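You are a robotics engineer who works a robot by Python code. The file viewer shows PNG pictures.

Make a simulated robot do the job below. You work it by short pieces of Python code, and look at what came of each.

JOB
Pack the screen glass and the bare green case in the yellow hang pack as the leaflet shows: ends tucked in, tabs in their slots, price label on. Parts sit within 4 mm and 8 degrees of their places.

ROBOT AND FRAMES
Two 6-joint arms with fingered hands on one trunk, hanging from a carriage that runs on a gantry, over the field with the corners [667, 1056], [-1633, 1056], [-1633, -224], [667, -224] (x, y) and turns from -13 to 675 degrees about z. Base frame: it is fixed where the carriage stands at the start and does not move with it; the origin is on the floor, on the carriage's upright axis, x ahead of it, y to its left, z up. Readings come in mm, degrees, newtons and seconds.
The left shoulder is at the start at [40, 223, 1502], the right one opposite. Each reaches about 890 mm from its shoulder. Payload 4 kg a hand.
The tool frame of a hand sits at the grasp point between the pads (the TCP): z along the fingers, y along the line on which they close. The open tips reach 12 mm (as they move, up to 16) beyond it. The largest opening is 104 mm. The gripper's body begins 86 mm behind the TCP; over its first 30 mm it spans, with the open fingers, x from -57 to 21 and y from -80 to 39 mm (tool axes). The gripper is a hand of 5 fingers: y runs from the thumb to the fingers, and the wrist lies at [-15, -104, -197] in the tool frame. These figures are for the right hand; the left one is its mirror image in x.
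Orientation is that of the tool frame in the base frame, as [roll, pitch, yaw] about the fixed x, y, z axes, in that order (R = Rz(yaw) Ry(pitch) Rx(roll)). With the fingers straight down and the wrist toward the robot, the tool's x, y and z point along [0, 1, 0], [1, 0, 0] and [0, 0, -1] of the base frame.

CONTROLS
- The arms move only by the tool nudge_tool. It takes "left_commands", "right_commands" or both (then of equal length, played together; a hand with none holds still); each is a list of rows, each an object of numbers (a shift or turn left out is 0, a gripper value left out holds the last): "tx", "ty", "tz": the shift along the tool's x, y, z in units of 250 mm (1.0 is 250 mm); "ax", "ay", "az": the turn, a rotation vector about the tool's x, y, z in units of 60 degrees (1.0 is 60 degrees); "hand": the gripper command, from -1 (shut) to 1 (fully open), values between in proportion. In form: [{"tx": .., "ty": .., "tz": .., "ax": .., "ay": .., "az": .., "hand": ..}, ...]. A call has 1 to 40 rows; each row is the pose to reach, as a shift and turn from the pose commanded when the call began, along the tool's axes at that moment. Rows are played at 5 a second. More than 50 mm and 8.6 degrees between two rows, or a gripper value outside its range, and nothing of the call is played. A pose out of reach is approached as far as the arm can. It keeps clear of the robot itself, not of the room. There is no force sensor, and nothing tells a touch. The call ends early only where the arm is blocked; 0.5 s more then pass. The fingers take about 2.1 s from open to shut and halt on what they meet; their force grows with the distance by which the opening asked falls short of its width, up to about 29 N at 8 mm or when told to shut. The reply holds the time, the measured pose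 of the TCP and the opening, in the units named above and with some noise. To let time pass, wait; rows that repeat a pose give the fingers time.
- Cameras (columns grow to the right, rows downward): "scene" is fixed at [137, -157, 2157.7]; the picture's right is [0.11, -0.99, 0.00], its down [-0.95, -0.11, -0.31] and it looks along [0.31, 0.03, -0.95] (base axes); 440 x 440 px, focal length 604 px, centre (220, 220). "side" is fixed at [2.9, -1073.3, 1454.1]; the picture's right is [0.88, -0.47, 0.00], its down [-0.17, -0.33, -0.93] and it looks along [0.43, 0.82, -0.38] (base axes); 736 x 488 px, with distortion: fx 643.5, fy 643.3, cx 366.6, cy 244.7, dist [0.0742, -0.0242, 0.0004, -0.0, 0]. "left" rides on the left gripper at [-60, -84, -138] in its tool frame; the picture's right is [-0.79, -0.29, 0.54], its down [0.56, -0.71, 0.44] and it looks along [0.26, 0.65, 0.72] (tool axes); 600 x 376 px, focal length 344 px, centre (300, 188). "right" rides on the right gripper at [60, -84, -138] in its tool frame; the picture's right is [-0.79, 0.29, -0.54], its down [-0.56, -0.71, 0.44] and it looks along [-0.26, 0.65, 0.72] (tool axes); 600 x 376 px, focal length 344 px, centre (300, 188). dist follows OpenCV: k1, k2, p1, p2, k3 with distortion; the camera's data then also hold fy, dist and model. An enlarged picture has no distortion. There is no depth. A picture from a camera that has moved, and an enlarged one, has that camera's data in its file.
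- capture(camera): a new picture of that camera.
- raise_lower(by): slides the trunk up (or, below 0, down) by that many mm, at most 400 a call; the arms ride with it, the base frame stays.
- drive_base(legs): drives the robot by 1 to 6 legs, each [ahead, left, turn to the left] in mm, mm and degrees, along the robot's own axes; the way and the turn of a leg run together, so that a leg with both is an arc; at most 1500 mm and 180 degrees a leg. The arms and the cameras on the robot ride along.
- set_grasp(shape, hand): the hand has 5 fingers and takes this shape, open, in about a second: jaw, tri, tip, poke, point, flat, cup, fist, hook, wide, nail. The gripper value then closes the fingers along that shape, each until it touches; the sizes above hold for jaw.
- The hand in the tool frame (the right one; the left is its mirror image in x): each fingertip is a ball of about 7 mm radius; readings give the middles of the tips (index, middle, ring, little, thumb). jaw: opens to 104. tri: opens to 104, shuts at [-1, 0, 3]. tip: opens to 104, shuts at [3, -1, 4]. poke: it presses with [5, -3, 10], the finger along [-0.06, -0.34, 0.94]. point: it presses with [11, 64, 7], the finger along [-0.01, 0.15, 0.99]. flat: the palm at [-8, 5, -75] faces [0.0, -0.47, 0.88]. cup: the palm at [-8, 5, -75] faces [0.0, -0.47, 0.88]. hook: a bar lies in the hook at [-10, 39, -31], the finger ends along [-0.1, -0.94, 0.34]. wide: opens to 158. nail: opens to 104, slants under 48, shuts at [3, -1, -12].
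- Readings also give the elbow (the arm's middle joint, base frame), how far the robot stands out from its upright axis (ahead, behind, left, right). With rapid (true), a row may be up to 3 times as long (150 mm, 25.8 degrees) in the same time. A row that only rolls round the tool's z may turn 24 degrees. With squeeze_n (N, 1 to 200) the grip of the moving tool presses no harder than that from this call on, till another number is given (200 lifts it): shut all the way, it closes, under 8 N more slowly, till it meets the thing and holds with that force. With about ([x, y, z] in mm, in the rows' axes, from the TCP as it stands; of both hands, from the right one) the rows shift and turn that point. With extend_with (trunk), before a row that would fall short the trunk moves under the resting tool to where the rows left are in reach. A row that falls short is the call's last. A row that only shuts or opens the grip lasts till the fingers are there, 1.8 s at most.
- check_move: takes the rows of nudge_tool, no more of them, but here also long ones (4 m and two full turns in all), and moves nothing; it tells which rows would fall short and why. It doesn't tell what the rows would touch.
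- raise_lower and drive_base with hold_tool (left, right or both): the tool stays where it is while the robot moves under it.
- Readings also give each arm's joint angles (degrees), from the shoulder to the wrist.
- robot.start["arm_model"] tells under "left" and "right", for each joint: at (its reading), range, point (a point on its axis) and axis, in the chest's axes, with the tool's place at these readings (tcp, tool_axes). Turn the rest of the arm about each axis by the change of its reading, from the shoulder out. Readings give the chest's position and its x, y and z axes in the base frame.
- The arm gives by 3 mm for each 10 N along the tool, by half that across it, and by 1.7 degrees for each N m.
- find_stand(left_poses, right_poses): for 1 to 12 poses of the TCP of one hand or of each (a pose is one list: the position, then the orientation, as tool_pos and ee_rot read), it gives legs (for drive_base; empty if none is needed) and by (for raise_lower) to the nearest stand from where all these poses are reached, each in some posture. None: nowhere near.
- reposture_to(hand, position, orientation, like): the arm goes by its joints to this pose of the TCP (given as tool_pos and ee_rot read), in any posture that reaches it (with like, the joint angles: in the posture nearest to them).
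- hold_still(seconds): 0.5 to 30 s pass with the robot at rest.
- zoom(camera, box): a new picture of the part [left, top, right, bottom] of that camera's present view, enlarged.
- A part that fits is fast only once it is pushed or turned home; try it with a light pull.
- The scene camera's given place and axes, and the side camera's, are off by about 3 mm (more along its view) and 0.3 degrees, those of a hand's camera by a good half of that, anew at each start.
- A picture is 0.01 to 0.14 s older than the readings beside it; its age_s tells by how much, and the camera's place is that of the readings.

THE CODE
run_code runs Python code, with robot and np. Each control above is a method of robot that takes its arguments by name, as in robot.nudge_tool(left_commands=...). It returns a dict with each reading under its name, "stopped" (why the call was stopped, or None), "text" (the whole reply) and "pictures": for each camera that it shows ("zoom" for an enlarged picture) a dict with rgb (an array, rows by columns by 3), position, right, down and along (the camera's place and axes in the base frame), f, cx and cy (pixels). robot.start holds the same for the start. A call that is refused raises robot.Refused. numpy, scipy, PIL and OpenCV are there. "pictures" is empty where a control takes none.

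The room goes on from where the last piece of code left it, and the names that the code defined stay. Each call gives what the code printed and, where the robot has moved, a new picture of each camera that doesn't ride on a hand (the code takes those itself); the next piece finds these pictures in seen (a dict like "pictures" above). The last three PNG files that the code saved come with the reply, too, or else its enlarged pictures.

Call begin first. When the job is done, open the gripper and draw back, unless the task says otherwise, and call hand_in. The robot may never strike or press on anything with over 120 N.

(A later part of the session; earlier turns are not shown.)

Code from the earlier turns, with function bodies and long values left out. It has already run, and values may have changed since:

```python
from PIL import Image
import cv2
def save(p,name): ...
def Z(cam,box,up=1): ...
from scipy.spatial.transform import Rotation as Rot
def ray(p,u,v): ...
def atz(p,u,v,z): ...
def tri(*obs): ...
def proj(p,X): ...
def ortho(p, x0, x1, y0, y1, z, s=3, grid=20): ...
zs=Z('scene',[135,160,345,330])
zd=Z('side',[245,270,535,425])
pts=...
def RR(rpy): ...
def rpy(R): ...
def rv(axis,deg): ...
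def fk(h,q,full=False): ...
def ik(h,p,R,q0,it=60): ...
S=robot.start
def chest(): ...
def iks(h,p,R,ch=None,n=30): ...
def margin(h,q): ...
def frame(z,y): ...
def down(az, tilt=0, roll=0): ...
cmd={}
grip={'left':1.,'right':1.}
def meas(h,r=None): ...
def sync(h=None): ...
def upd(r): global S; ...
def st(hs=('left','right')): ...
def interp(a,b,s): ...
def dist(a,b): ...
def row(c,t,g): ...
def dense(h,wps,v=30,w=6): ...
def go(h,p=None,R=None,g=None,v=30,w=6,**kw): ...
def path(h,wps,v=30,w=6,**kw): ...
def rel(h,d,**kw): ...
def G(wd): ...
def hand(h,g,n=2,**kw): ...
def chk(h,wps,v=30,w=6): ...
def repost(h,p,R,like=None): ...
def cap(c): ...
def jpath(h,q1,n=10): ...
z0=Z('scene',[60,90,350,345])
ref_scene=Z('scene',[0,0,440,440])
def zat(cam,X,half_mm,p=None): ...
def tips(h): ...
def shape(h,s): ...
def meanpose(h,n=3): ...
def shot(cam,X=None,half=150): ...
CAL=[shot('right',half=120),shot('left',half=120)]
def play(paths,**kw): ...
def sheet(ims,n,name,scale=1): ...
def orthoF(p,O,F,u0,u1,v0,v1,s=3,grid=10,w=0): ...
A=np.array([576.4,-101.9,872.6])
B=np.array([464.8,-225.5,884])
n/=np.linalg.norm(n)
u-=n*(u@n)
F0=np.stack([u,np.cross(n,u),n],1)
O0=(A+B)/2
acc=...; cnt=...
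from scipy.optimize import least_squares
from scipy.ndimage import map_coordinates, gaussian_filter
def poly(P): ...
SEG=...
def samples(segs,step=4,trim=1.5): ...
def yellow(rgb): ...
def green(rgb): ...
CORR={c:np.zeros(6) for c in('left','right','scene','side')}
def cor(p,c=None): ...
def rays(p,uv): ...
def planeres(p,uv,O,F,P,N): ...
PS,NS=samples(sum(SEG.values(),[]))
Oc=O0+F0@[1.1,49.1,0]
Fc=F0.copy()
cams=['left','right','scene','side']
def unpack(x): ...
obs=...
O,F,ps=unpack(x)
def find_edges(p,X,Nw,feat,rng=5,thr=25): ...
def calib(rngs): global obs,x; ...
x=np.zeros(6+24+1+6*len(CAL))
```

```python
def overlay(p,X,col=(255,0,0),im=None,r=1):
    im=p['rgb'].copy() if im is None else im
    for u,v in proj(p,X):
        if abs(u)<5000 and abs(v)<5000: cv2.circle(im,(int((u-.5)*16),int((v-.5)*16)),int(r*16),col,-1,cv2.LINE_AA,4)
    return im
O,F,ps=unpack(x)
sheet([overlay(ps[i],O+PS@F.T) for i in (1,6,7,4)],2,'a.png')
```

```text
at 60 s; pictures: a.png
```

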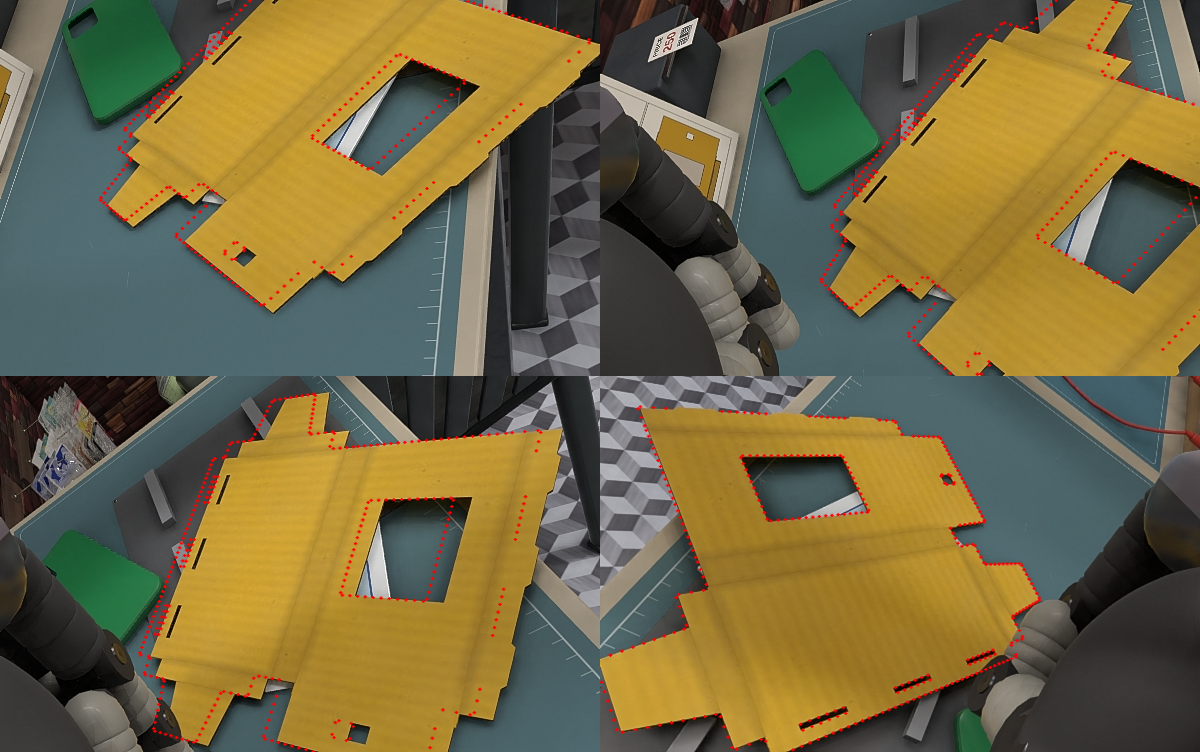

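```python
def fitpose(pics,O,F,P,N,feat=None,rngs=(12,6,3,1.5),dof=(0,1,5),thr=25,verbose=True):
    feat=feat or yellow; dof=list(dof); O=np.array(O,float)
    def ap(y):
        d=np.zeros(6); d[dof]=y; return O+d[:3],Rot.from_rotvec(np.radians(d[3:])).as_matrix()@F
    for rng in rngs:
        obs=[find_edges(p,O+P@F.T,N@F.T,feat,rng,thr) for p in pics]
        fn=lambda y:np.concatenate([planeres(p,uv[ok],*ap(y),P[ok],N[ok]) for p,(ok,uv) in zip(pics,obs)])
        y=least_squares(fn,np.zeros(len(dof)),loss='cauchy',f_scale=max(rng/3,.3)).x; r=fn(y); O,F=ap(y)
    if verbose: print('fit',O,rpy(F),'n',len(r),'/',len(P)*len(pics),'med',np.median(abs(r)).round(2),np.median(r).round(2))
    return O,F
O,F,ps=unpack(x)
for p in CAL[:9]+CAL[-1:]:
    print(p['cam'],end=' '); fitpose([p],O,F,PS,NS,rngs=(14,10,6,3,1.5),dof=(0,1,2,3,4,5))
```

```text
right fit [ 483.26 -119.85  875.26] [-1.45  3.93 47.73] n 286 / 311 med 0.17 0.08
left fit [ 479.69 -120.12  875.45] [-1.49  3.63 48.13] n 233 / 311 med 0.13 0.05
right fit [ 483.6  -119.48  875.57] [-1.84  3.96 47.58] n 163 / 311 med 0.13 0.04
right fit [ 483.06 -120.47  874.51] [-1.59  3.75 47.72] n 197 / 311 med 0.13 0.06
right fit [ 481.52 -119.84  874.21] [-1.36  4.12 47.87] n 287 / 311 med 0.19 0.09
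right fit [ 482.56 -119.66  875.26] [-1.63  4.03 47.78] n 131 / 311 med 0.1 0.1
left fit [ 480.44 -119.83  876.29] [-1.59  3.59 48.06] n 229 / 311 med 0.1 0.09
left fit [ 479.92 -119.32  875.93] [-1.49  3.73 47.88] n 282 / 311 med 0.11 0.09
scene fit [ 485.67 -129.72  874.66] [-3.2   3.67 47.93] n 125 / 311 med 0.07 -0.07
side fit [ 482.62 -124.62  874.  ] [-1.47  4.1  47.83] n 304 / 311 med 0.06 -0.05
at 60 s; pictures: none, as the robot has not moved
```

```python
Oc=np.array([481.5,-119.9,875.3]);Fc=RR([-1.55,3.85,47.9]); x=np.zeros(6+24+1+6*len(CAL)); x[6+12+4]=-.4
calib((14,9,5,2,1.5))
for i,c in enumerate(cams): CORR[c]=x[6+6*i:12+6*i].copy()
OP,FP,ps=unpack(x); SC=1+x[30]/100
def zc(cam,X,half):
    p0=robot.start['pictures'][cam] if cam in('scene','side') else cap(cam)
    p0=dict(p0); p0['cam']=cam
    p=zat(cam,X,half,cor(p0)); p['cam']=cam; return cor(p)
def cc(cam):
    p=cap(cam); p['cam']=cam; return cor(p)
zs['cam']='scene';zd['cam']='side'
for k,(a,b) in pts.items():
    print(k,*tri((cor(zs),a[0]/2,a[1]/2),(cor(zd),b[0]/2,b[1]/2)))
```

```text
[ 482.31 -120.38  875.52] [-1.63  3.9  47.99] -0.03237108407079294
[[-1.19  1.21  1.94  0.1  -0.03 -0.11]
 [ 0.14  0.12 -0.86  0.07  0.01 -0.25]
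 [ 0.4  -1.73  1.08 -0.15 -0.44  0.05]
 [-1.08  0.31  2.68  0.15 -0.08 -0.26]]
right 286 0.18 0.09 [-0.17  0.08  0.02 -0.   -0.05 -0.06]
left 233 0.18 0.08 [-0.12 -0.05  0.13  0.02 -0.02  0.01]
right 164 0.15 0.05 [ 0.1   0.15 -0.05 -0.   -0.05 -0.14]
right 197 0.14 0.07 [-0.14 -0.2   0.    0.09 -0.12  0.05]
right 287 0.19 0.08 [ 0.1  -0.03 -0.1  -0.02  0.14 -0.02]
right 131 0.11 0.11 [ 0.11  0.01  0.08 -0.02  0.09  0.04]
left 228 0.1 0.1 [ 0.03 -0.    0.08  0.03  0.07 -0.02]
left 282 0.11 0.09 [ 0.03  0.11 -0.12 -0.01 -0.06 -0.04]
scene 125 0.11 -0.02 [0. 0. 0. 0. 0. 0.]
scene 114 0.16 -0.07 [0. 0. 0. 0. 0. 0.]
scene 110 0.09 0.02 [0. 0. 0. 0. 0. 0.]
scene 119 0.13 -0.08 [0. 0. 0. 0. 0. 0.]
scene 100 0.13 0.07 [0. 0. 0. 0. 0. 0.]
side 304 0.06 -0.04 [0. 0. 0. 0. 0. 0.]
plate FR [ 572.9  -288.4   864.12] [0.1, 0.1]
plate NR [ 384.62 -288.99  863.9 ] [0.3, 0.3]
matFR [ 692.64 -352.33  863.86] [0.5, 0.5]
pack tabcorner [308.75 -73.76 876.14] [0.4, 0.4]
hang1 [454.17  64.87 863.27] [0.2, 0.2]
hang2 [517.2    7.29 866.52] [0.3, 0.3]
slotcornA [575.93 -92.88 871.72] [0.2, 0.2]
slotcornB [ 464.65 -216.7   882.16] [0.0, 0.0]
tongA1 [558.7  -10.69 866.04] [0.6, 0.6]
tongA2 [583.63 -32.86 867.65] [0.1, 0.1]
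tongB1 [ 406.17 -230.42  884.74] [0.2, 0.2]
tongB2 [ 381.43 -206.97  884.1 ] [0.4, 0.4]
win1 [404.65 -18.46 870.44] [0.7, 0.7]
win2 [361.39 -66.67 875.53] [0.1, 0.1]
win3 [396.56 -97.99 876.2 ] [0.1, 0.1]
win4 [439.91 -49.72 871.67] [0.1, 0.1]
railF_end_far [ 533.21 -279.7   872.07] [0.1, 0.1]
railN_end_far [ 434.27 -279.97  872.05] [0.4, 0.4]
railF_start [ 532.95 -207.66  872.31] [0.1, 0.1]
at 60 s; pictures: none, as the robot has not moved
```

```python
ZM=862.3
z0['cam']='scene'; ref_scene['cam']='scene'
save(ortho(cor(ref_scene),290,780,-380,400,ZM,s=1.5,grid=50),'a.png')
def marg2(h,q): return min(margin(h,q),q[1]+14)
def stands(poses,xs,ys,zs_,hd=(0,),top=5):
    out=[]
    for cx in xs:
      for cy in ys:
        for cz in zs_:
          for hh in hd:
            C=rv([0,0,1],hh); c=np.array([cx,cy,cz]); m=999; q={h:np.array(S[h+'_joint angles']) for h in('left','right')}
            for h,p,R in poses:
                q[h],ok=ik(h,C.T@(np.array(p)-c),C.T@R,q[h],40)
                m=min(m,marg2(h,q[h]) if ok else -99)
                if not ok: break
            out.append((round(float(m),1),cx,cy,cz,hh))
    out.sort(reverse=True); print(out[:top]); return out
pw=OP+FP@[-90.5,0,-.7]; print(pw)
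stands([('right',pw,down(-42)),('right',[450,55,880],down(0))],(-150,-75,0),(150,225,300,375),(1350,1425,1500),(0,-12),8);
```

```text
[ 421.87 -187.52  880.98]
[(25.4, 0, 375, 1350, 0), (23.0, 0, 375, 1425, 0), (22.8, -75, 375, 1350, 0), (21.2, -75, 375, 1425, 0), (21.1, 0, 375, 1500, 0), (20.8, -150, 375, 1350, 0), (19.9, -75, 375, 1500, 0), (19.8, -150, 375, 1425, 0)]
at 60 s; pictures: a.png
```

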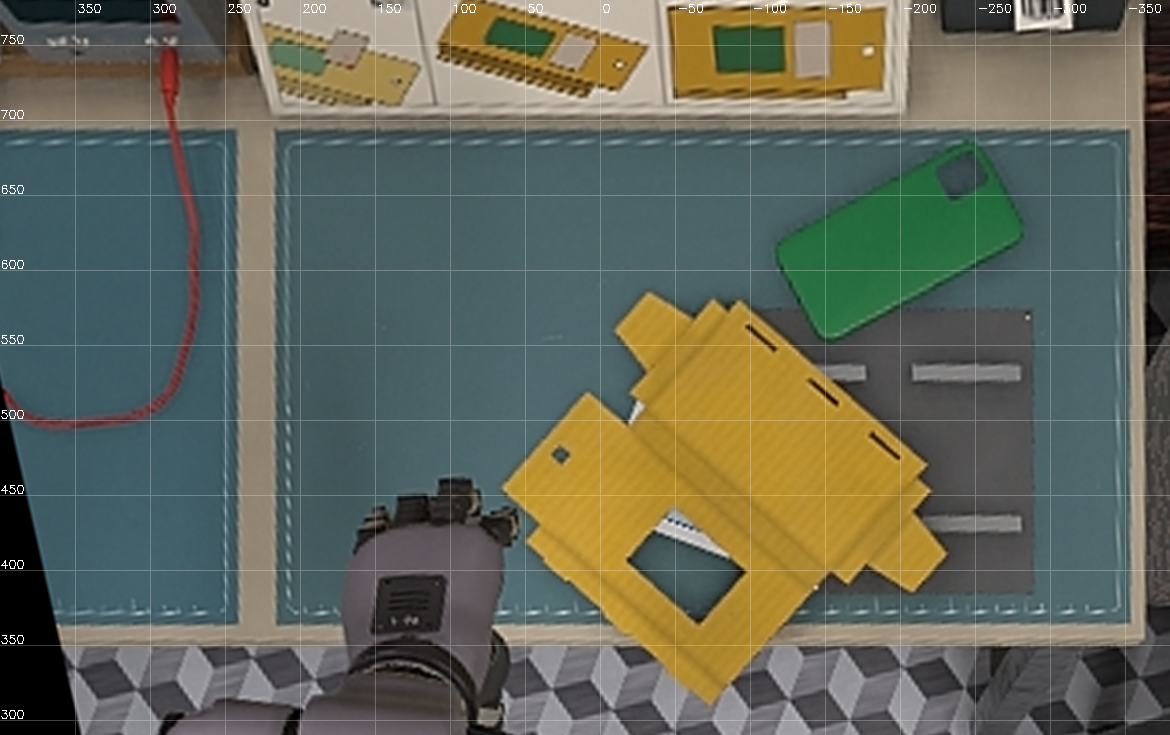

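```python
ims=[zc('left',[450,229,ZM],25)['rgb'],zc('left',[510,-20,ZM],40)['rgb']]
upd(robot.drive_base(legs=[[0,340,0]])); sync()
upd(robot.raise_lower(by=-60,hold_tool='both')); sync()
shape('right','tip'); hand('right',G(96),3); print(S['right_fingertips'],S['right_grip_width']); hand('right',G(83),3); print(S['right_fingertips'],S['right_grip_width']); hand('right',G(100),3)
st(); print(S['robot x, y, heading'],S['chest position'])
chk('right',[([430,-190,1000],down(-42)),(pw,down(-42)),([450,35,880],down(0))])
sheet(ims,2,'a.png')
```

```text
[[10.5, 54.4, 4.1], [-9.6, -3.9, -46.9], [-26.9, -7.0, -55.2], [-41.8, -9.8, -62.0], [-0.6, -56.2, 2.6]] 97.9
[[9.9, 47.5, 3.9], [-9.6, -3.9, -46.9], [-26.9, -7.0, -55.2], [-41.8, -9.8, -62.0], [-0.8, -48.9, 2.4]] 81.2
left t 72.7 p [ 420.9  586.5 1096.7] rpy [-179.8    0.    49.6] w 0.0 err [-0.1 -0.1 -0.4] [0. 0. 0.] q [ 15.  13.   0. 118.  35. -98. -24.]
right t 72.7 p [ 418.5    5.1 1099.7] rpy [-179.8    0.2  119.4] w 95.2 err [-0.1  0.  -0.5] [0. 0. 0.] q [ 11.  29.   0. 117.  44. -87. -12.]
[-73.5, 337.6, -0.3] [-76.1, 338.8, 1444.6]
ok margin 27.3 end q [  8.   4.   0.  82.   5. -53.  -1.]
at 73 s; pictures: scene, side, a.png
```

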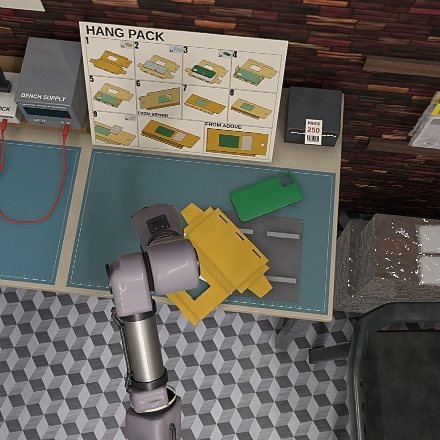

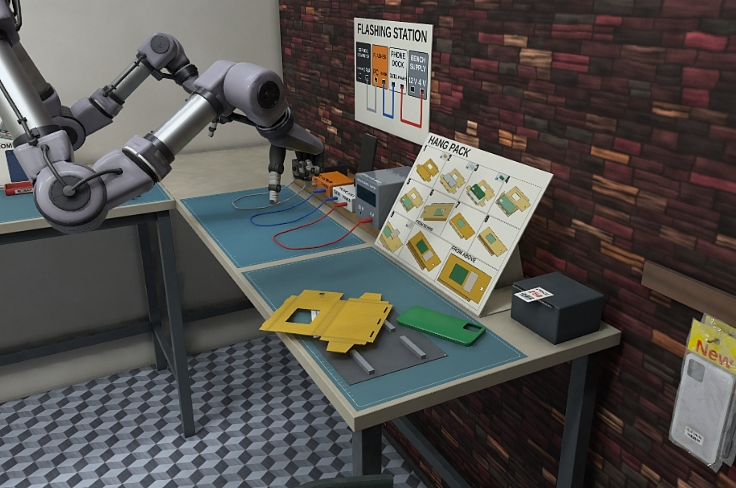

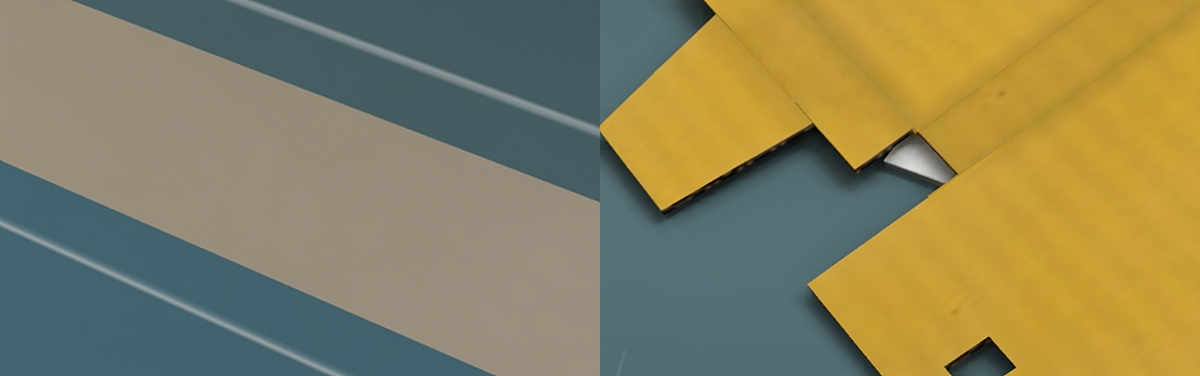

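```python
def settle(h,n=2):
    # re-reference the commanded pose on averaged readings (free air only)
    cmd[h]=meanpose(h,n)
Rg=frame(-FP[:,2],-FP[:,1])@rv([0,0,1],6.3)
print((Rg@np.array([10.7,96.4,1.5]))@FP)
pw=OP+FP@[-93.5,0,-1.7]; pg=pw-Rg@[4.5,-.7,3.2]
go('right',pg+[0,0,110],Rg,v=35,w=7); settle('right',3); go('right',pg+[0,0,18],Rg,v=20); upd(robot.hold_still(seconds=.5)); st('right')
print((tips('right')[[0,4]]-OP)@FP)
p=cc('right'); o2=fitpose([p],OP,FP,PS,NS,rngs=(4,2,1.5),dof=(0,1,2,5))
q=zc('side',pw,70); q2=zc('scene',pw,70)
sheet([overlay(p,tips('right')[[0,4]],r=2),overlay(q,tips('right')[[0,4]],r=2)],2,'a.png')
```

```text
[  0.06 -96.99  -1.5 ]
right t 79.0 p [ 416.9 -193.3  899.8] rpy [178.1   3.6  41.7] w 95.2 err [-0.13 -0.2  -1.9 ] [0.18 0.02 0.01] q [ 10.  21.   0.  71. -12. -56.  52.]
[[-94.09 -57.81  13.32]
 [-92.7   57.22  16.19]]
fit [ 483.68 -120.03  875.05] [-1.63  3.9  48.03] n 60 / 311 med 0.09 0.09
at 79 s; pictures: scene, side, a.png
```

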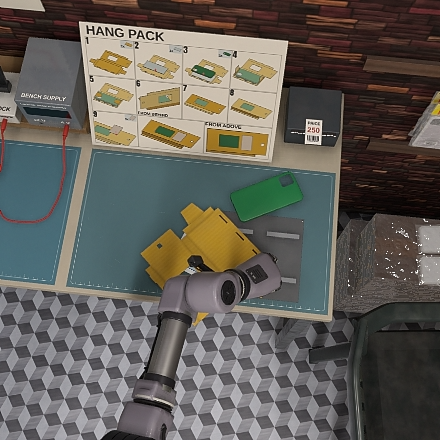

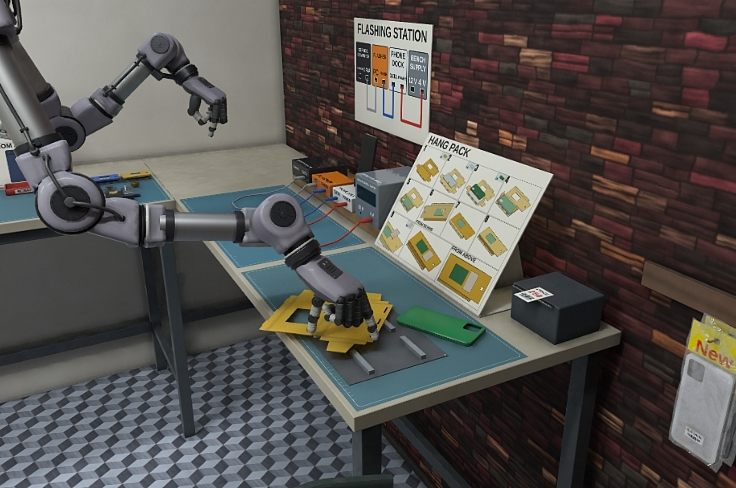

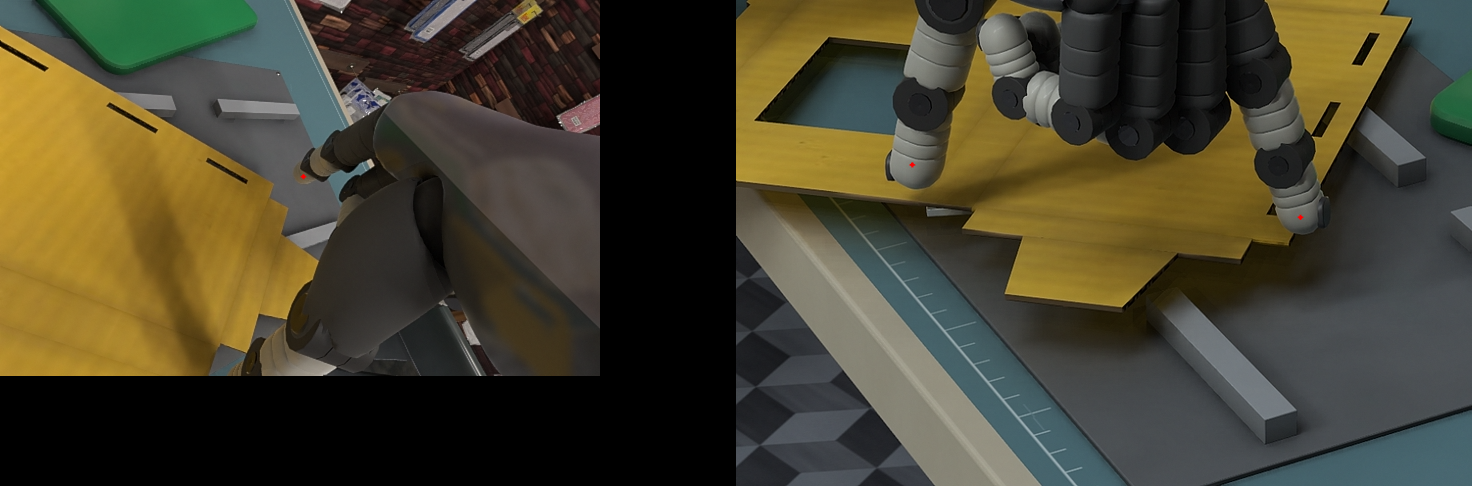

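```python
settle('right',2); go('right',pg+[0,0,.8],Rg,v=8); upd(robot.hold_still(seconds=.5)); print((tips('right')[[0,4]]-OP)@FP)
hand('right',G(70),4,squeeze_n=6); print(S['right_grip_width'],(tips('right')[[0,4]]-OP)@FP)
a=zc('side',pw,70)['rgb']
rel('right',[0,0,12],v=4); st('right')
sheet([a,zc('side',pw+[20,50,0],100)['rgb']],2,'a.png')
```

```text
[[-90.69 -57.7   -2.39]
 [-89.3   57.34   0.28]]
79.3 [[-91.48 -48.46  -2.49]
 [-90.92  45.34  -1.23]]
right t 84.1 p [ 418.3 -191.7  894.8] rpy [178.    3.6  41.7] w 78.7 err [ 1.27  1.4  -1.7 ] [ 0.1  -0.04  0.02] q [ 10.  21.   0.  69. -12. -56.  52.]
at 84 s; pictures: scene, side, a.png
```

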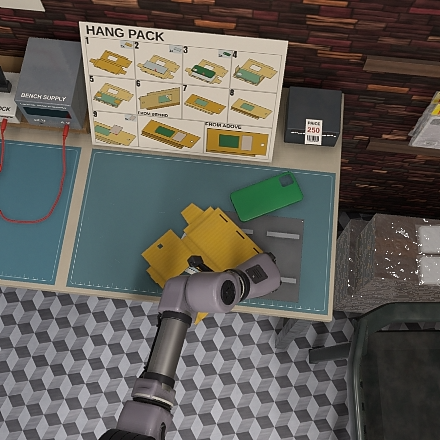

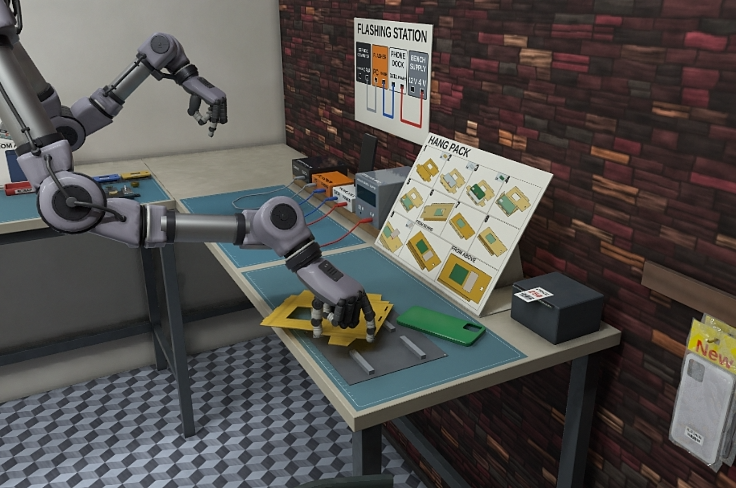

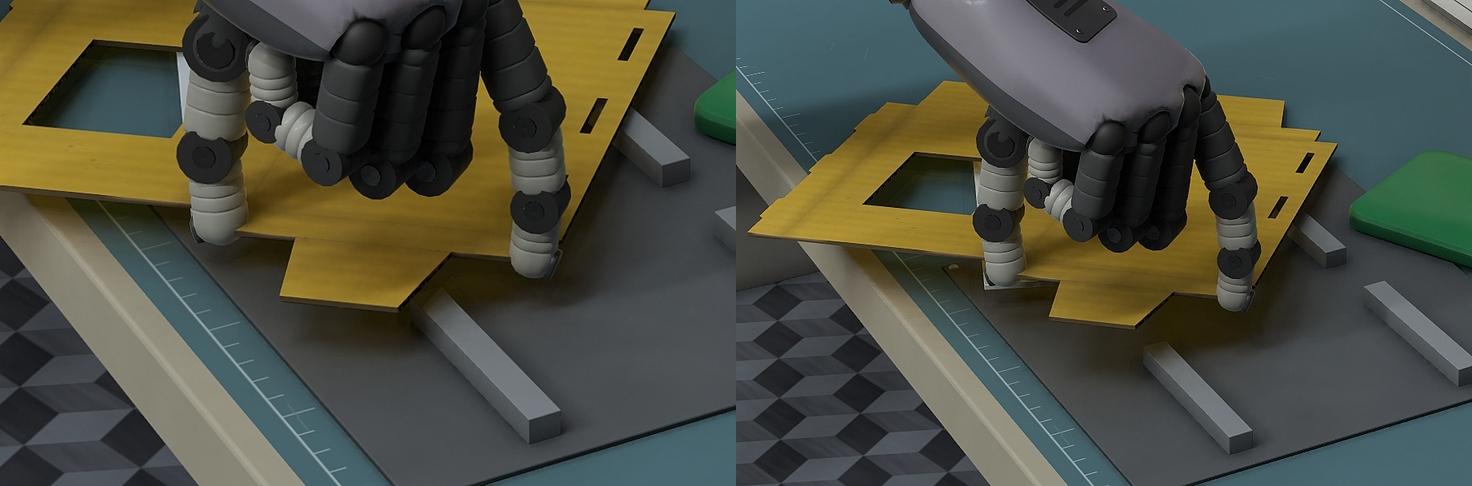

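```python
Rf=down(-6.3)
path('right',[([445,-100,899],down(-30)),([462,42,897],Rf)],v=10,w=2); st('right')
save(ortho(zc('scene',[450,0,ZM],290),290,720,-300,300,ZM+2,s=1.5,grid=50),'a.png')
save(zc('side',[450,30,870],130),'b.png')
```

```text
right t 89.6 p [464.9  42.4 896.3] rpy [-180.     0.2   83.7] w 68.4 err [ 2.9  0.4 -0.7] [-0.2   0.02  0.  ] q [ 10.   2.   0.  82.  -3. -55.   7.]
at 90 s; pictures: scene, side, a.png, b.png
```

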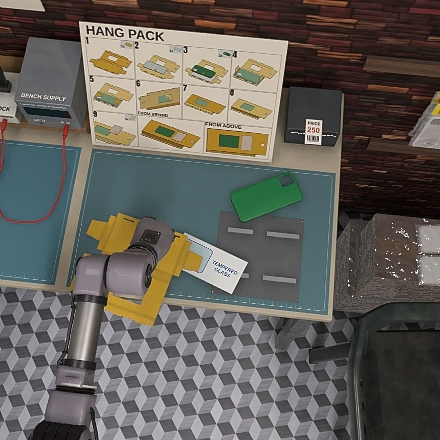

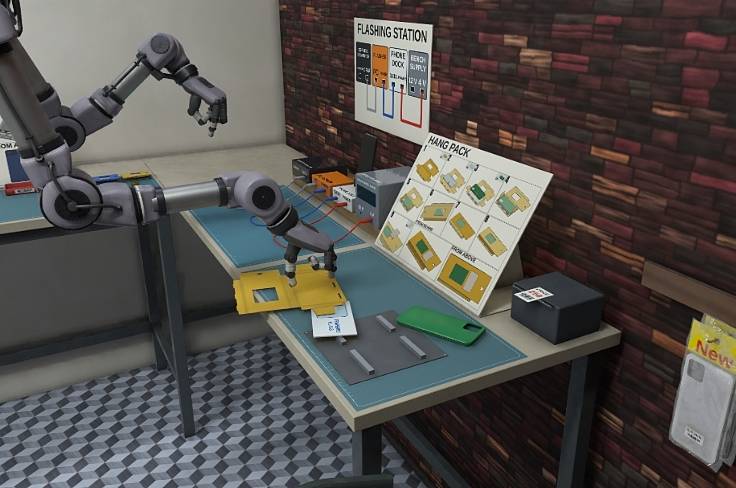

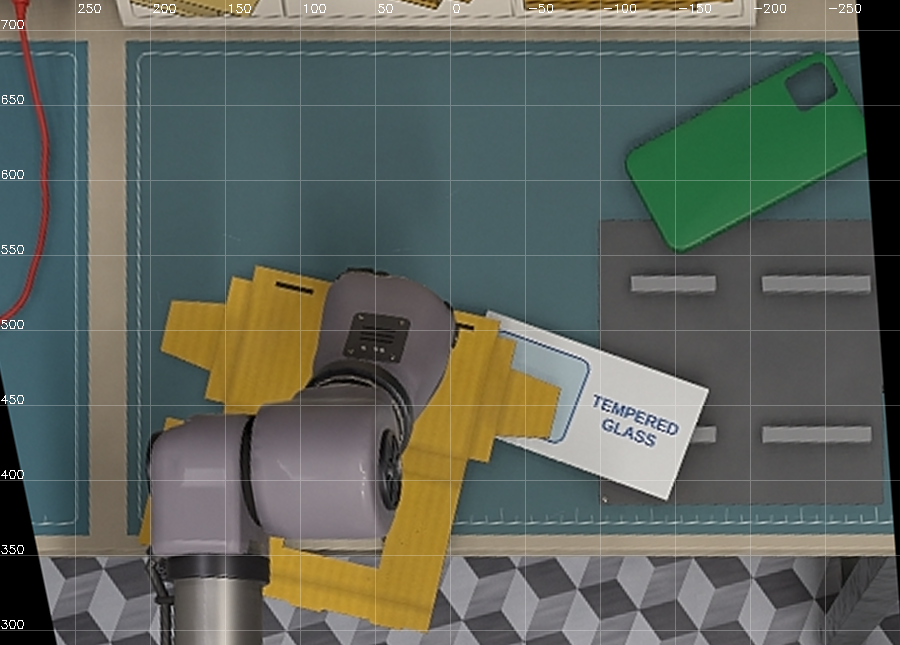

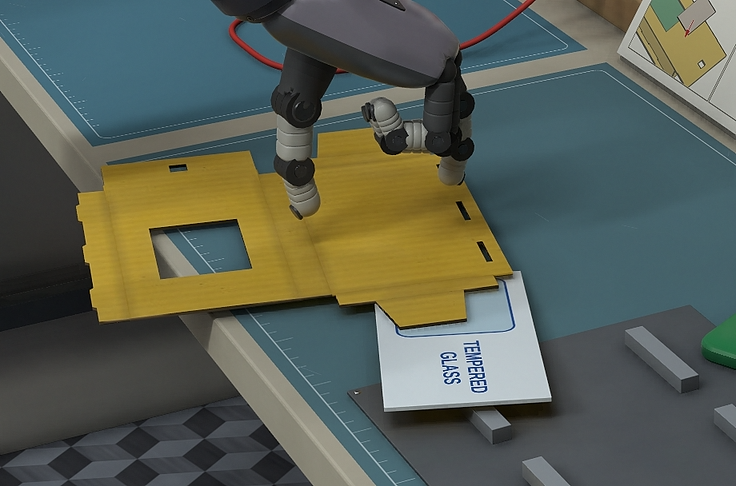

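```python
pics=[zc('side',[450,60,870],120),zc('scene',[450,60,ZM],170),cc('right')]
OP,FP=fitpose(pics,[476,63,866],RR([0,2,77]),PS,NS,rngs=(12,8,4,2,1.5),dof=(0,1,2,3,4,5))
for k,P in dict(tongP=[133,0,0],hang=[120,60,0],hang2=[120,145,0],tongN=[-133,0,0],bc=[83,-52,0],lidN=[-83,100,0],press1=[50,-20,0],press2=[50,60,0]).items(): print(k,OP+FP@P)
sheet([overlay(p,OP+PS@FP.T) for p in pics[::2]],2,'a.png')
```

```text
fit [472.88  59.19 867.58] [-1.13  1.5  76.89] n 487 / 933 med 0.2 -0.01
tongP [503.05 188.67 864.11]
hang [441.67 189.6  863.27]
hang2 [358.89 208.84 861.59]
tongN [442.72 -70.3  871.05]
bc [542.35 128.23 866.43]
lidN [356.67   1.01 867.78]
press1 [503.7  103.34 866.67]
press2 [425.79 121.45 865.09]
at 90 s; pictures: a.png
```

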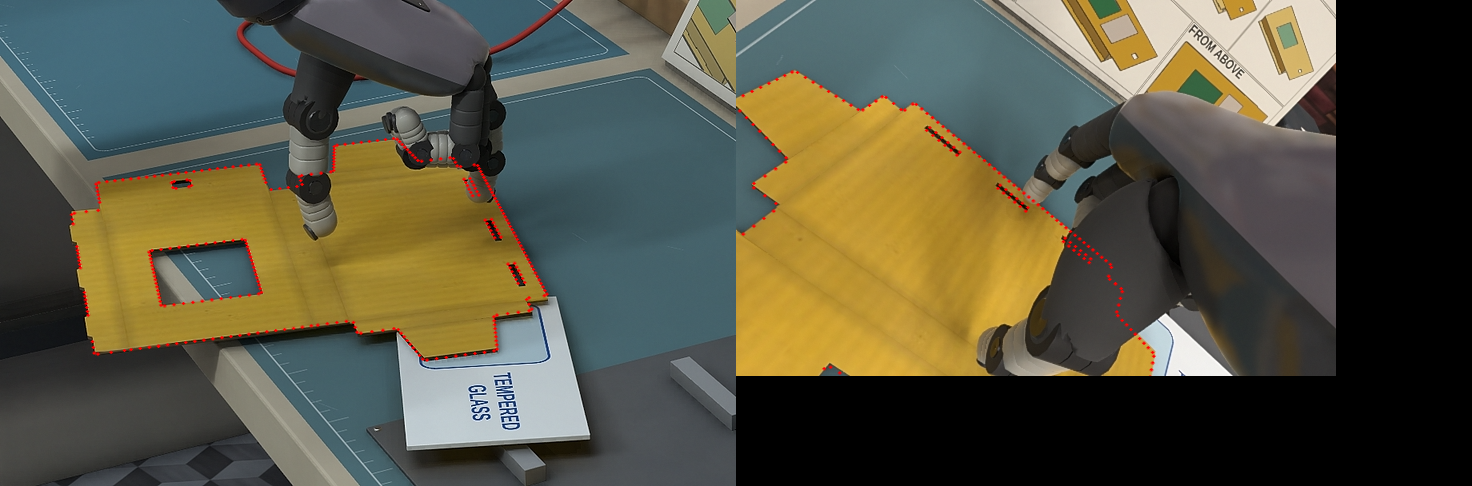

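```python
upd(robot.drive_base(legs=[[0,70,0]])); sync(); rel('right',[0,0,10])
hand('right',G(66),2); T=np.array(S['right_fingertips'])[[0,4]]; print(T)
mid=T.mean(0); dl=T[0]-T[1]; yawoff=np.degrees(np.arctan2(dl[0],dl[1])); 
def presspose(O,F,uv,zc_,T=T):
    mid=T.mean(0); dl=T[0]-T[1]
    az=np.degrees(np.arctan2(-F[1,1],-F[0,1]))-np.degrees(np.arctan2(dl[0],dl[1]))
    R=down(az,np.degrees(np.arctan2(dl[2],dl[1]))); c=O+F@[*uv,0]; c[2]=zc_
    return c-R@mid,R
p0,R0=presspose(OP,FP,(58,22),865+7+8)
OT=np.array([465,142,863.6]);FT=RR([0,0,90])
p1,R1=presspose(OT,FT,(58,22),863.6+7-1.5)
chk('right',[(p0,R0),(p1,R1)])
go('right',p0+[0,0,15],R0,v=20); go('right',p0,R0,v=8); settle('right'); print(tips('right')[[0,4]])
go('right',p0-[0,0,9.8],R0,v=3); upd(robot.hold_still(seconds=.5)); print(tips('right')[[0,4]],np.array(S['right_fingertips'])[[0,4]]); st('right')
go('right',*interp(cmd['right'],(p1,R1),.4),v=5,w=1); st('right'); print(tips('right')[[0,4]])
save(zc('side',[450,60,870],130),'b.png')
```

```text
[[  8.8  38.8   4.2]
 [ -0.7 -41.2   3. ]]
ok margin 13.5 end q [  6. -10.   0.  81. -16. -49.  11.]
[[503.05 111.5  879.97]
 [424.52 129.53 880.02]]
[[498.3  112.18 872.47]
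 [428.88 129.07 872.08]] [[  8.1  31.7   4. ]
 [  0.1 -39.3   3.3]]
right t 96.8 p [465.7 115.5 876. ] rpy [179.1   0.2  69.9] w 59.8 err [ 1.39 -0.94  2.18] [-0.2   0.03 -0.24] q [ 10.  -2.   0.  75. -18. -50.  27.]
right t 98.6 p [458.5 146.3 873.8] rpy [179.    0.2  75.2] w 62.7 err [ 2.45 -1.9   0.42] [-0.23 -0.09 -0.18] q [  8.  -5.   0.  78. -18. -49.  21.]
[[497.5  145.29 870.63]
 [420.53 155.49 871.12]]
at 99 s; pictures: scene, side, b.png
```

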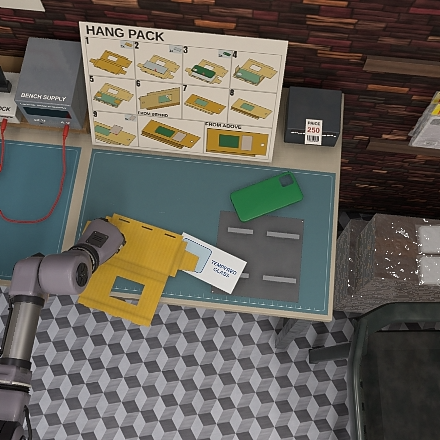

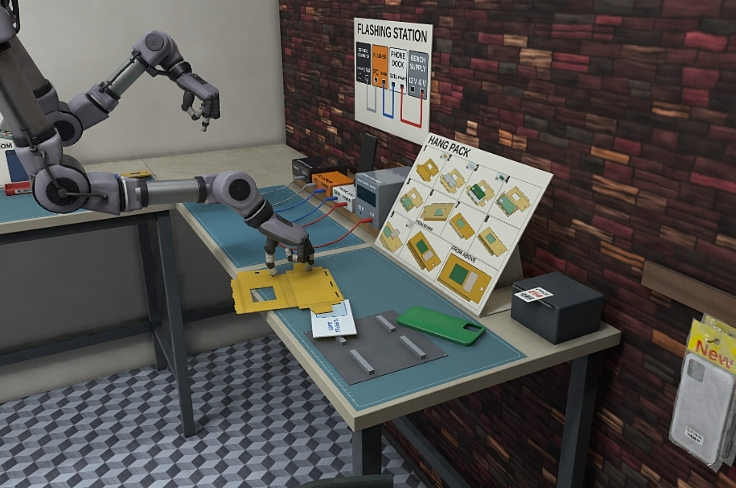

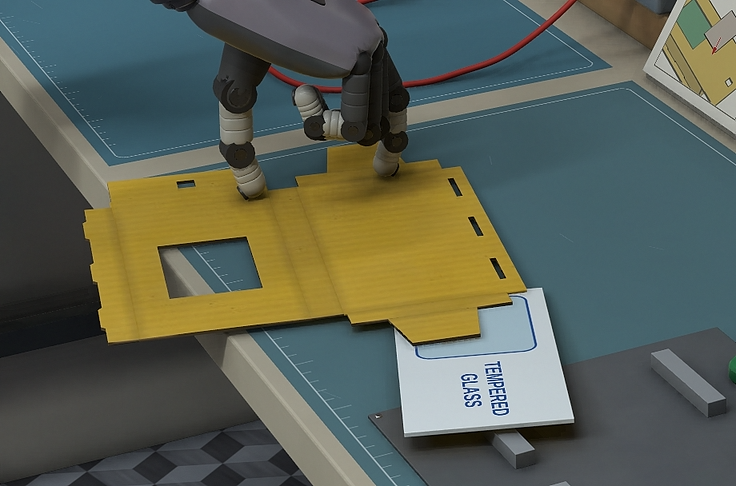

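```python
rel('right',[0,0,15],v=8); hand('right',1,3,squeeze_n=200); T=np.array(S['right_fingertips'])[[0,4]]; print(T)
def packfit(O,F,dof=(0,1,2,3,4,5),hc=('right',),segs=None,rngs=(12,8,4,2,1.5)):
    P,N=(PS,NS) if segs is None else samples(sum([SEG[s] for s in segs],[]))
    c=O+F@[0,40,0]
    pics=[zc('side',c,120),zc('scene',c,160)]+[cc(h) for h in hc]
    return (*fitpose(pics,O,F,P,N,rngs=rngs,dof=dof),pics)
OP,FP,pics=packfit(OP+[-3,10,0],rv([0,0,1],3)@FP)
p0,R0=presspose(OP,FP,(55,22),865+7+8,T); p1,R1=presspose(OT,FT,(55,22),863.6+7-2.5,T)
go('right',p0,R0,v=8); settle('right'); print(tips('right')[[0,4]])
go('right',p0-[0,0,10.5],R0,v=3); upd(robot.hold_still(seconds=.5)); print(tips('right')[[0,4]],np.array(S['right_fingertips'])[[0,4]]); st('right')
go('right',*interp(cmd['right'],(p1,R1),.5),v=5,w=1); st('right'); print(tips('right')[[0,4]])
OP2,FP2,pics=packfit(*interp((OP,FP),(OT,FT),.4),rngs=(18,12,8,4,2,1.5))
save(overlay(pics[0],OP2+PS@FP2.T),'b.png')
```

```text
[[ 10.5  58.3   3.1]
 [ -0.2 -59.1   1.7]]
fit [470.7   68.12 866.85] [-1.04  1.23 77.42] n 538 / 933 med 0.17 -0.04
[[518.22 113.25 879.4 ]
 [403.3  139.55 878.77]]
[[519.47 114.56 871.05]
 [404.32 139.86 871.49]] [[ 10.5  58.3   3.1]
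 [ -0.2 -59.1   1.7]]
right t 104.8 p [460.7 122.2 873.7] rpy [179.5   0.3  72.4] w 104.1 err [0.7  0.65 1.8 ] [-0.23  0.27  0.17] q [  9.  -2.   0.  76. -16. -50.  24.]
right t 106.8 p [452.1 157.8 871. ] rpy [179.6   0.2  78.6] w 94.8 err [ 0.65  1.11 -0.2 ] [-0.14  0.32  0.09] q [  8.  -6.   0.  78. -16. -50.  16.]
[[510.13 157.11 868.26]
 [393.08 170.1  869.58]]
fit [465.44 100.44 864.46] [-0.48  0.6  80.82] n 531 / 933 med 0.21 -0.02
at 107 s; pictures: scene, side, b.png
```

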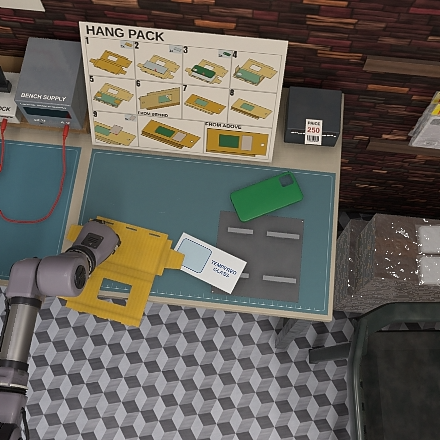

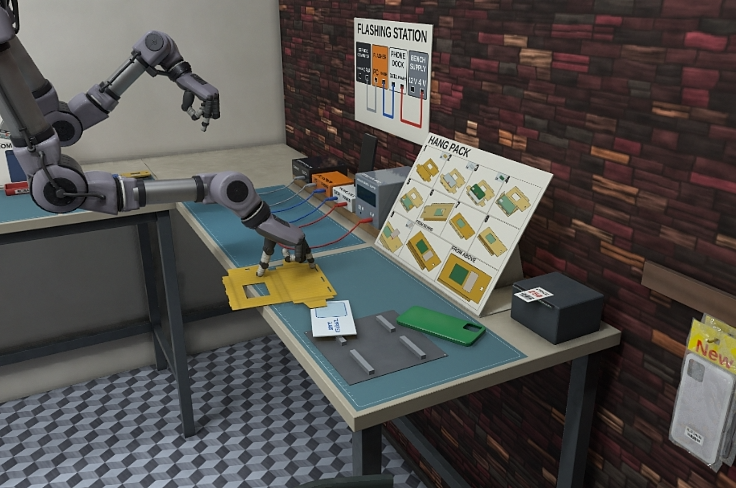

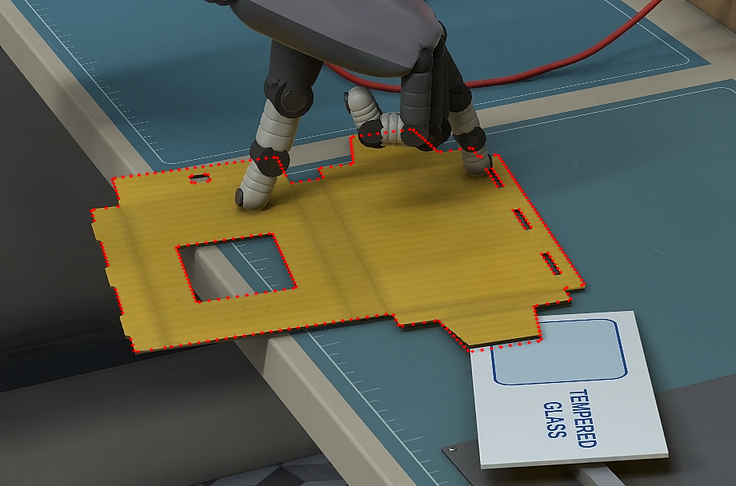

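```python
def yawof(F): return np.degrees(np.arctan2(F[1,0],F[0,0]))
def carry(h,O,yaw,O2,yaw2,dz=0):
    D=rv([0,0,1],yaw2-yaw); p=cmd[h][0]; q=np.array(O2,float)+D@(p-O); q[2]=p[2]+dz; return q,D@cmd[h][1]
t=carry('right',OP2,yawof(FP2),[465,146,0],92)
if chk('right',[t]): go('right',*t,v=5,w=1)
st('right'); print(tips('right')[[0,4]])
rel('right',[0,0,30],v=8); rel('right',[0,-60,60])
OP,FP,pics=packfit([465,143,863.5],RR([0,0,89]),rngs=(18,12,8,4,2,1.5))
sheet([overlay(pics[0],OP+PS@FP.T),zc('scene',[450,-80,868],90)['rgb']],2,'b.png')
```

```text
ok margin 14.5 end q [  5.  -8.   0.  82.  -9. -50.   2.]
right t 111.8 p [440.9 199.3 872. ] rpy [179.4   0.2  89.8] w 92.2 err [0.53 0.83 0.8 ] [-0.2   0.08  0.11] q [  5.  -9.   0.  82. -10. -50.   2.]
[[490.88 209.41 867.79]
 [380.93 199.6  869.07]]
fit [455.06 146.28 863.17] [-0.4   0.15 90.12] n 562 / 933 med 0.17 0.01
at 114 s; pictures: scene, side, b.png
```

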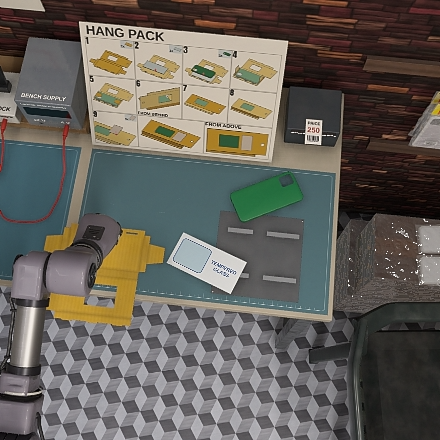

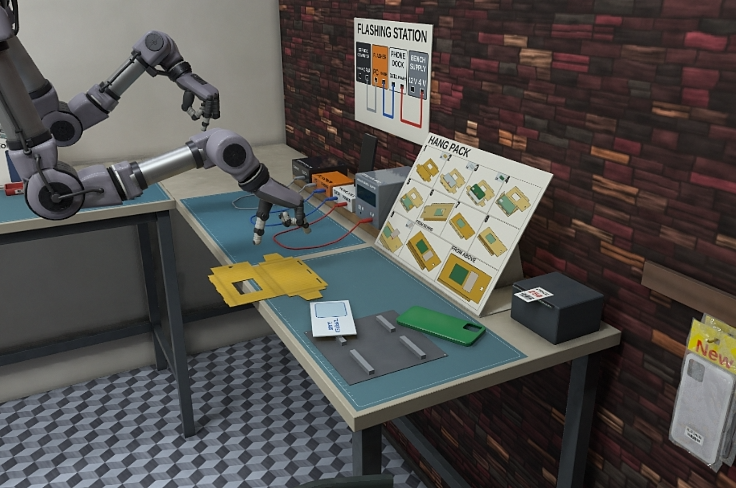

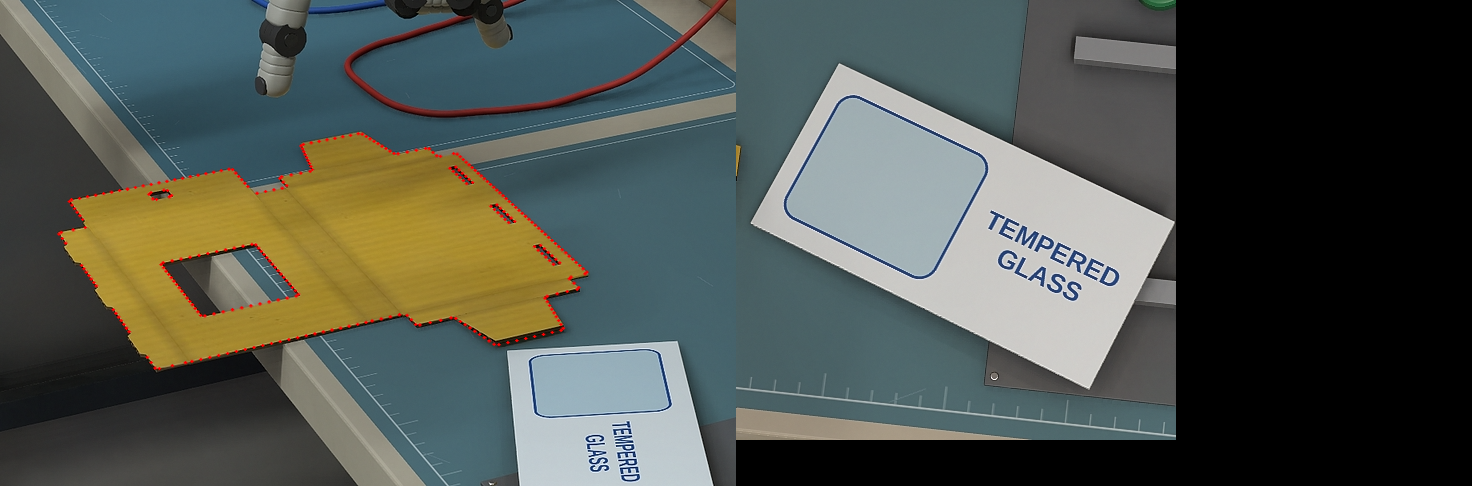

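```python
def white(rgb): return rgb.astype(float).min(2)
def rect(L,W,r=0): 
    a,b=L/2,W/2
    return [((-a+r,-b),(a-r,-b)),((a,-b+r),(a,b-r)),((a-r,b),(-a+r,b)),((-a,b-r),(-a,-b+r))]
def fitrect(pics,O,F,L,W,feat,r=0,rngs=(10,5,2,1.5),dof=(0,1,2,3,4,5),thr=20,size=True):
    dof=list(dof);O=np.array(O,float)
    for rng in rngs:
        P,N=samples(rect(L,W,r),3)
        obs=[find_edges(p,O+P@F.T,N@F.T,feat,rng,thr) for p in pics]
        def ap(y):
            d=np.zeros(6); d[dof]=y[:-2]; return O+d[:3],Rot.from_rotvec(np.radians(d[3:])).as_matrix()@F,P+N*[y[-2]/2,y[-1]/2,0]*size
        def fn(y):
            o,f,PP=ap(y); return np.concatenate([planeres(p,uv[ok],o,f,PP[ok],N[ok]) for p,(ok,uv) in zip(pics,obs)])
        y=least_squares(fn,np.zeros(len(dof)+2),loss='cauchy',f_scale=max(rng/3,.3)).x; rr=fn(y); O,F,_=ap(y); L+=y[-2]*size;W+=y[-1]*size
    print('rect',O,rpy(F),round(L,1),round(W,1),'n',[int(o[0].sum()) for o in obs],'/',len(P),'med',np.median(abs(rr)).round(2))
    return O,F,L,W
go('right',[440,-150,990],down(20)); upd(robot.hold_still(seconds=.5))
gp=[zc('side',[452,-84,868],70),zc('scene',[452,-84,868],95),zc('right',[452,-84,868],70)]
OG,FG,LG,WG=fitrect(gp,[452,-84,869],RR([0,4,70]),159,78,white)
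for P in ([80,39,0],[80,-39,0],[-80,39,0],[-80,-39,0]): print(OG+FG@P)
cp=[zc('side',[620,-200,873],70),zc('scene',[620,-200,873],100)]
sheet([overlay(gp[2],OG+samples(rect(LG,WG))[0]@FG.T),cp[0]['rgb']],2,'a.png')
```

```text
rect [445.88 -89.15 873.73] [-0.48  6.41 68.9 ] 173.1 77.4 n [164, 94, 119] / 164 med 0.22
[438.11  -0.98 864.47]
[510.9  -29.   865.11]
[ 380.86 -149.31  882.34]
[ 453.65 -177.33  882.98]
at 117 s; pictures: scene, side, a.png
```

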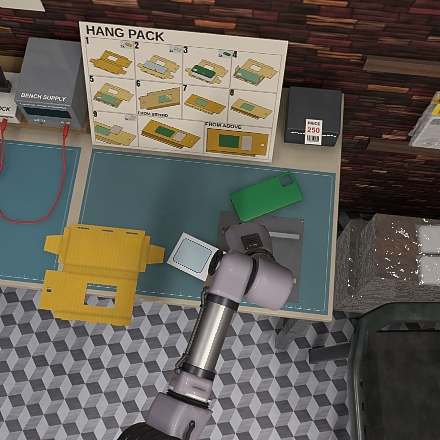

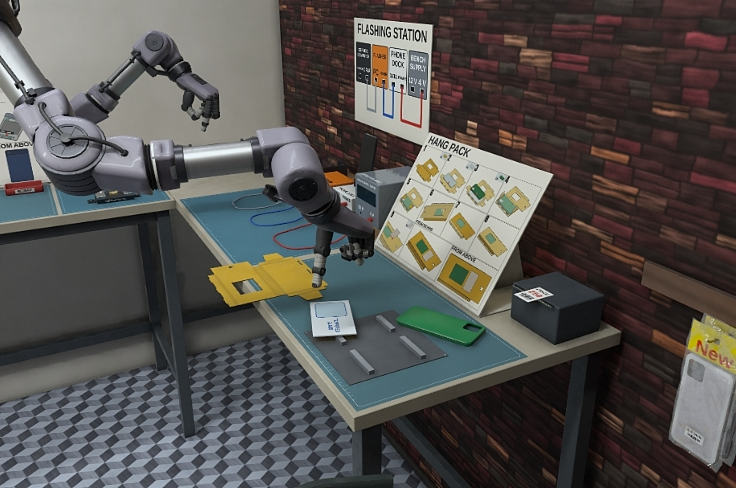

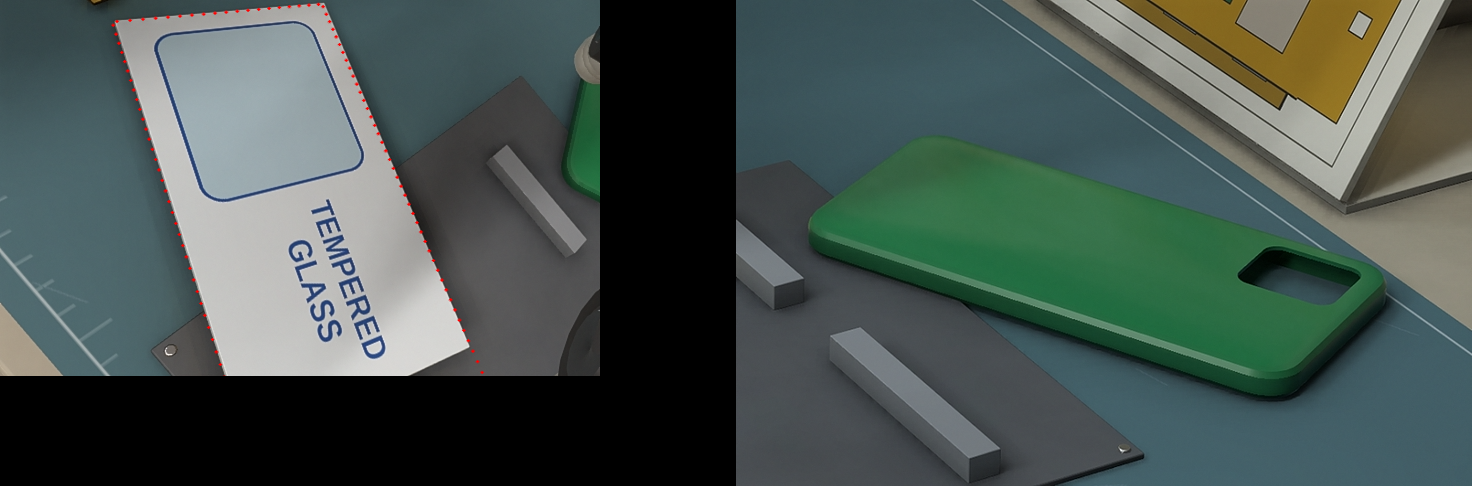

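```python
a=cc('right')
go('right',[330,-280,1000],down(10)); upd(robot.hold_still(seconds=.5))
gp2=[a,zc('right',[452,-84,868],80),zc('scene',[452,-84,868],95)]
OG,FG,LG,WG=fitrect(gp2,OG+FG@[6.5,0,0],FG,160,77.4,white,rngs=(3,2,1.5))
for P in ([LG/2,39,0],[LG/2,-39,0],[-LG/2,39,0],[-LG/2,-39,0]): print(OG+FG@P)
cp=[zc('side',[620,-200,873],70),zc('scene',[620,-200,873],100),cc('right')]
OC,FC,LC,WC=fitrect(cp,[620,-200,868],RR([0,0,117]),152,76,green,r=14,thr=12,dof=(0,1,2,5))
sheet([overlay(gp2[2],OG+samples(rect(LG,WG))[0]@FG.T),overlay(cp[1],OC+samples(rect(LC,WC,12))[0]@FC.T),overlay(gp[0],OG+samples(rect(LG,WG))[0]@FG.T)[20:460,150:590]],3,'a.png')
```

```text
rect [448.28 -83.   873.62] [-1.07  4.96 69.05] 157.7 77.0 n [154, 118, 154] / 154 med 0.18
[439.93   4.25 866.08]
[512.81 -23.52 867.52]
[ 383.75 -142.48  879.72]
[ 456.63 -170.25  881.17]
rect [ 615.34 -199.84  871.91] [  0.     0.   118.11] 155.2 76.7 n [58, 116, 56] / 116 med 0.17
at 119 s; pictures: scene, side, a.png
```

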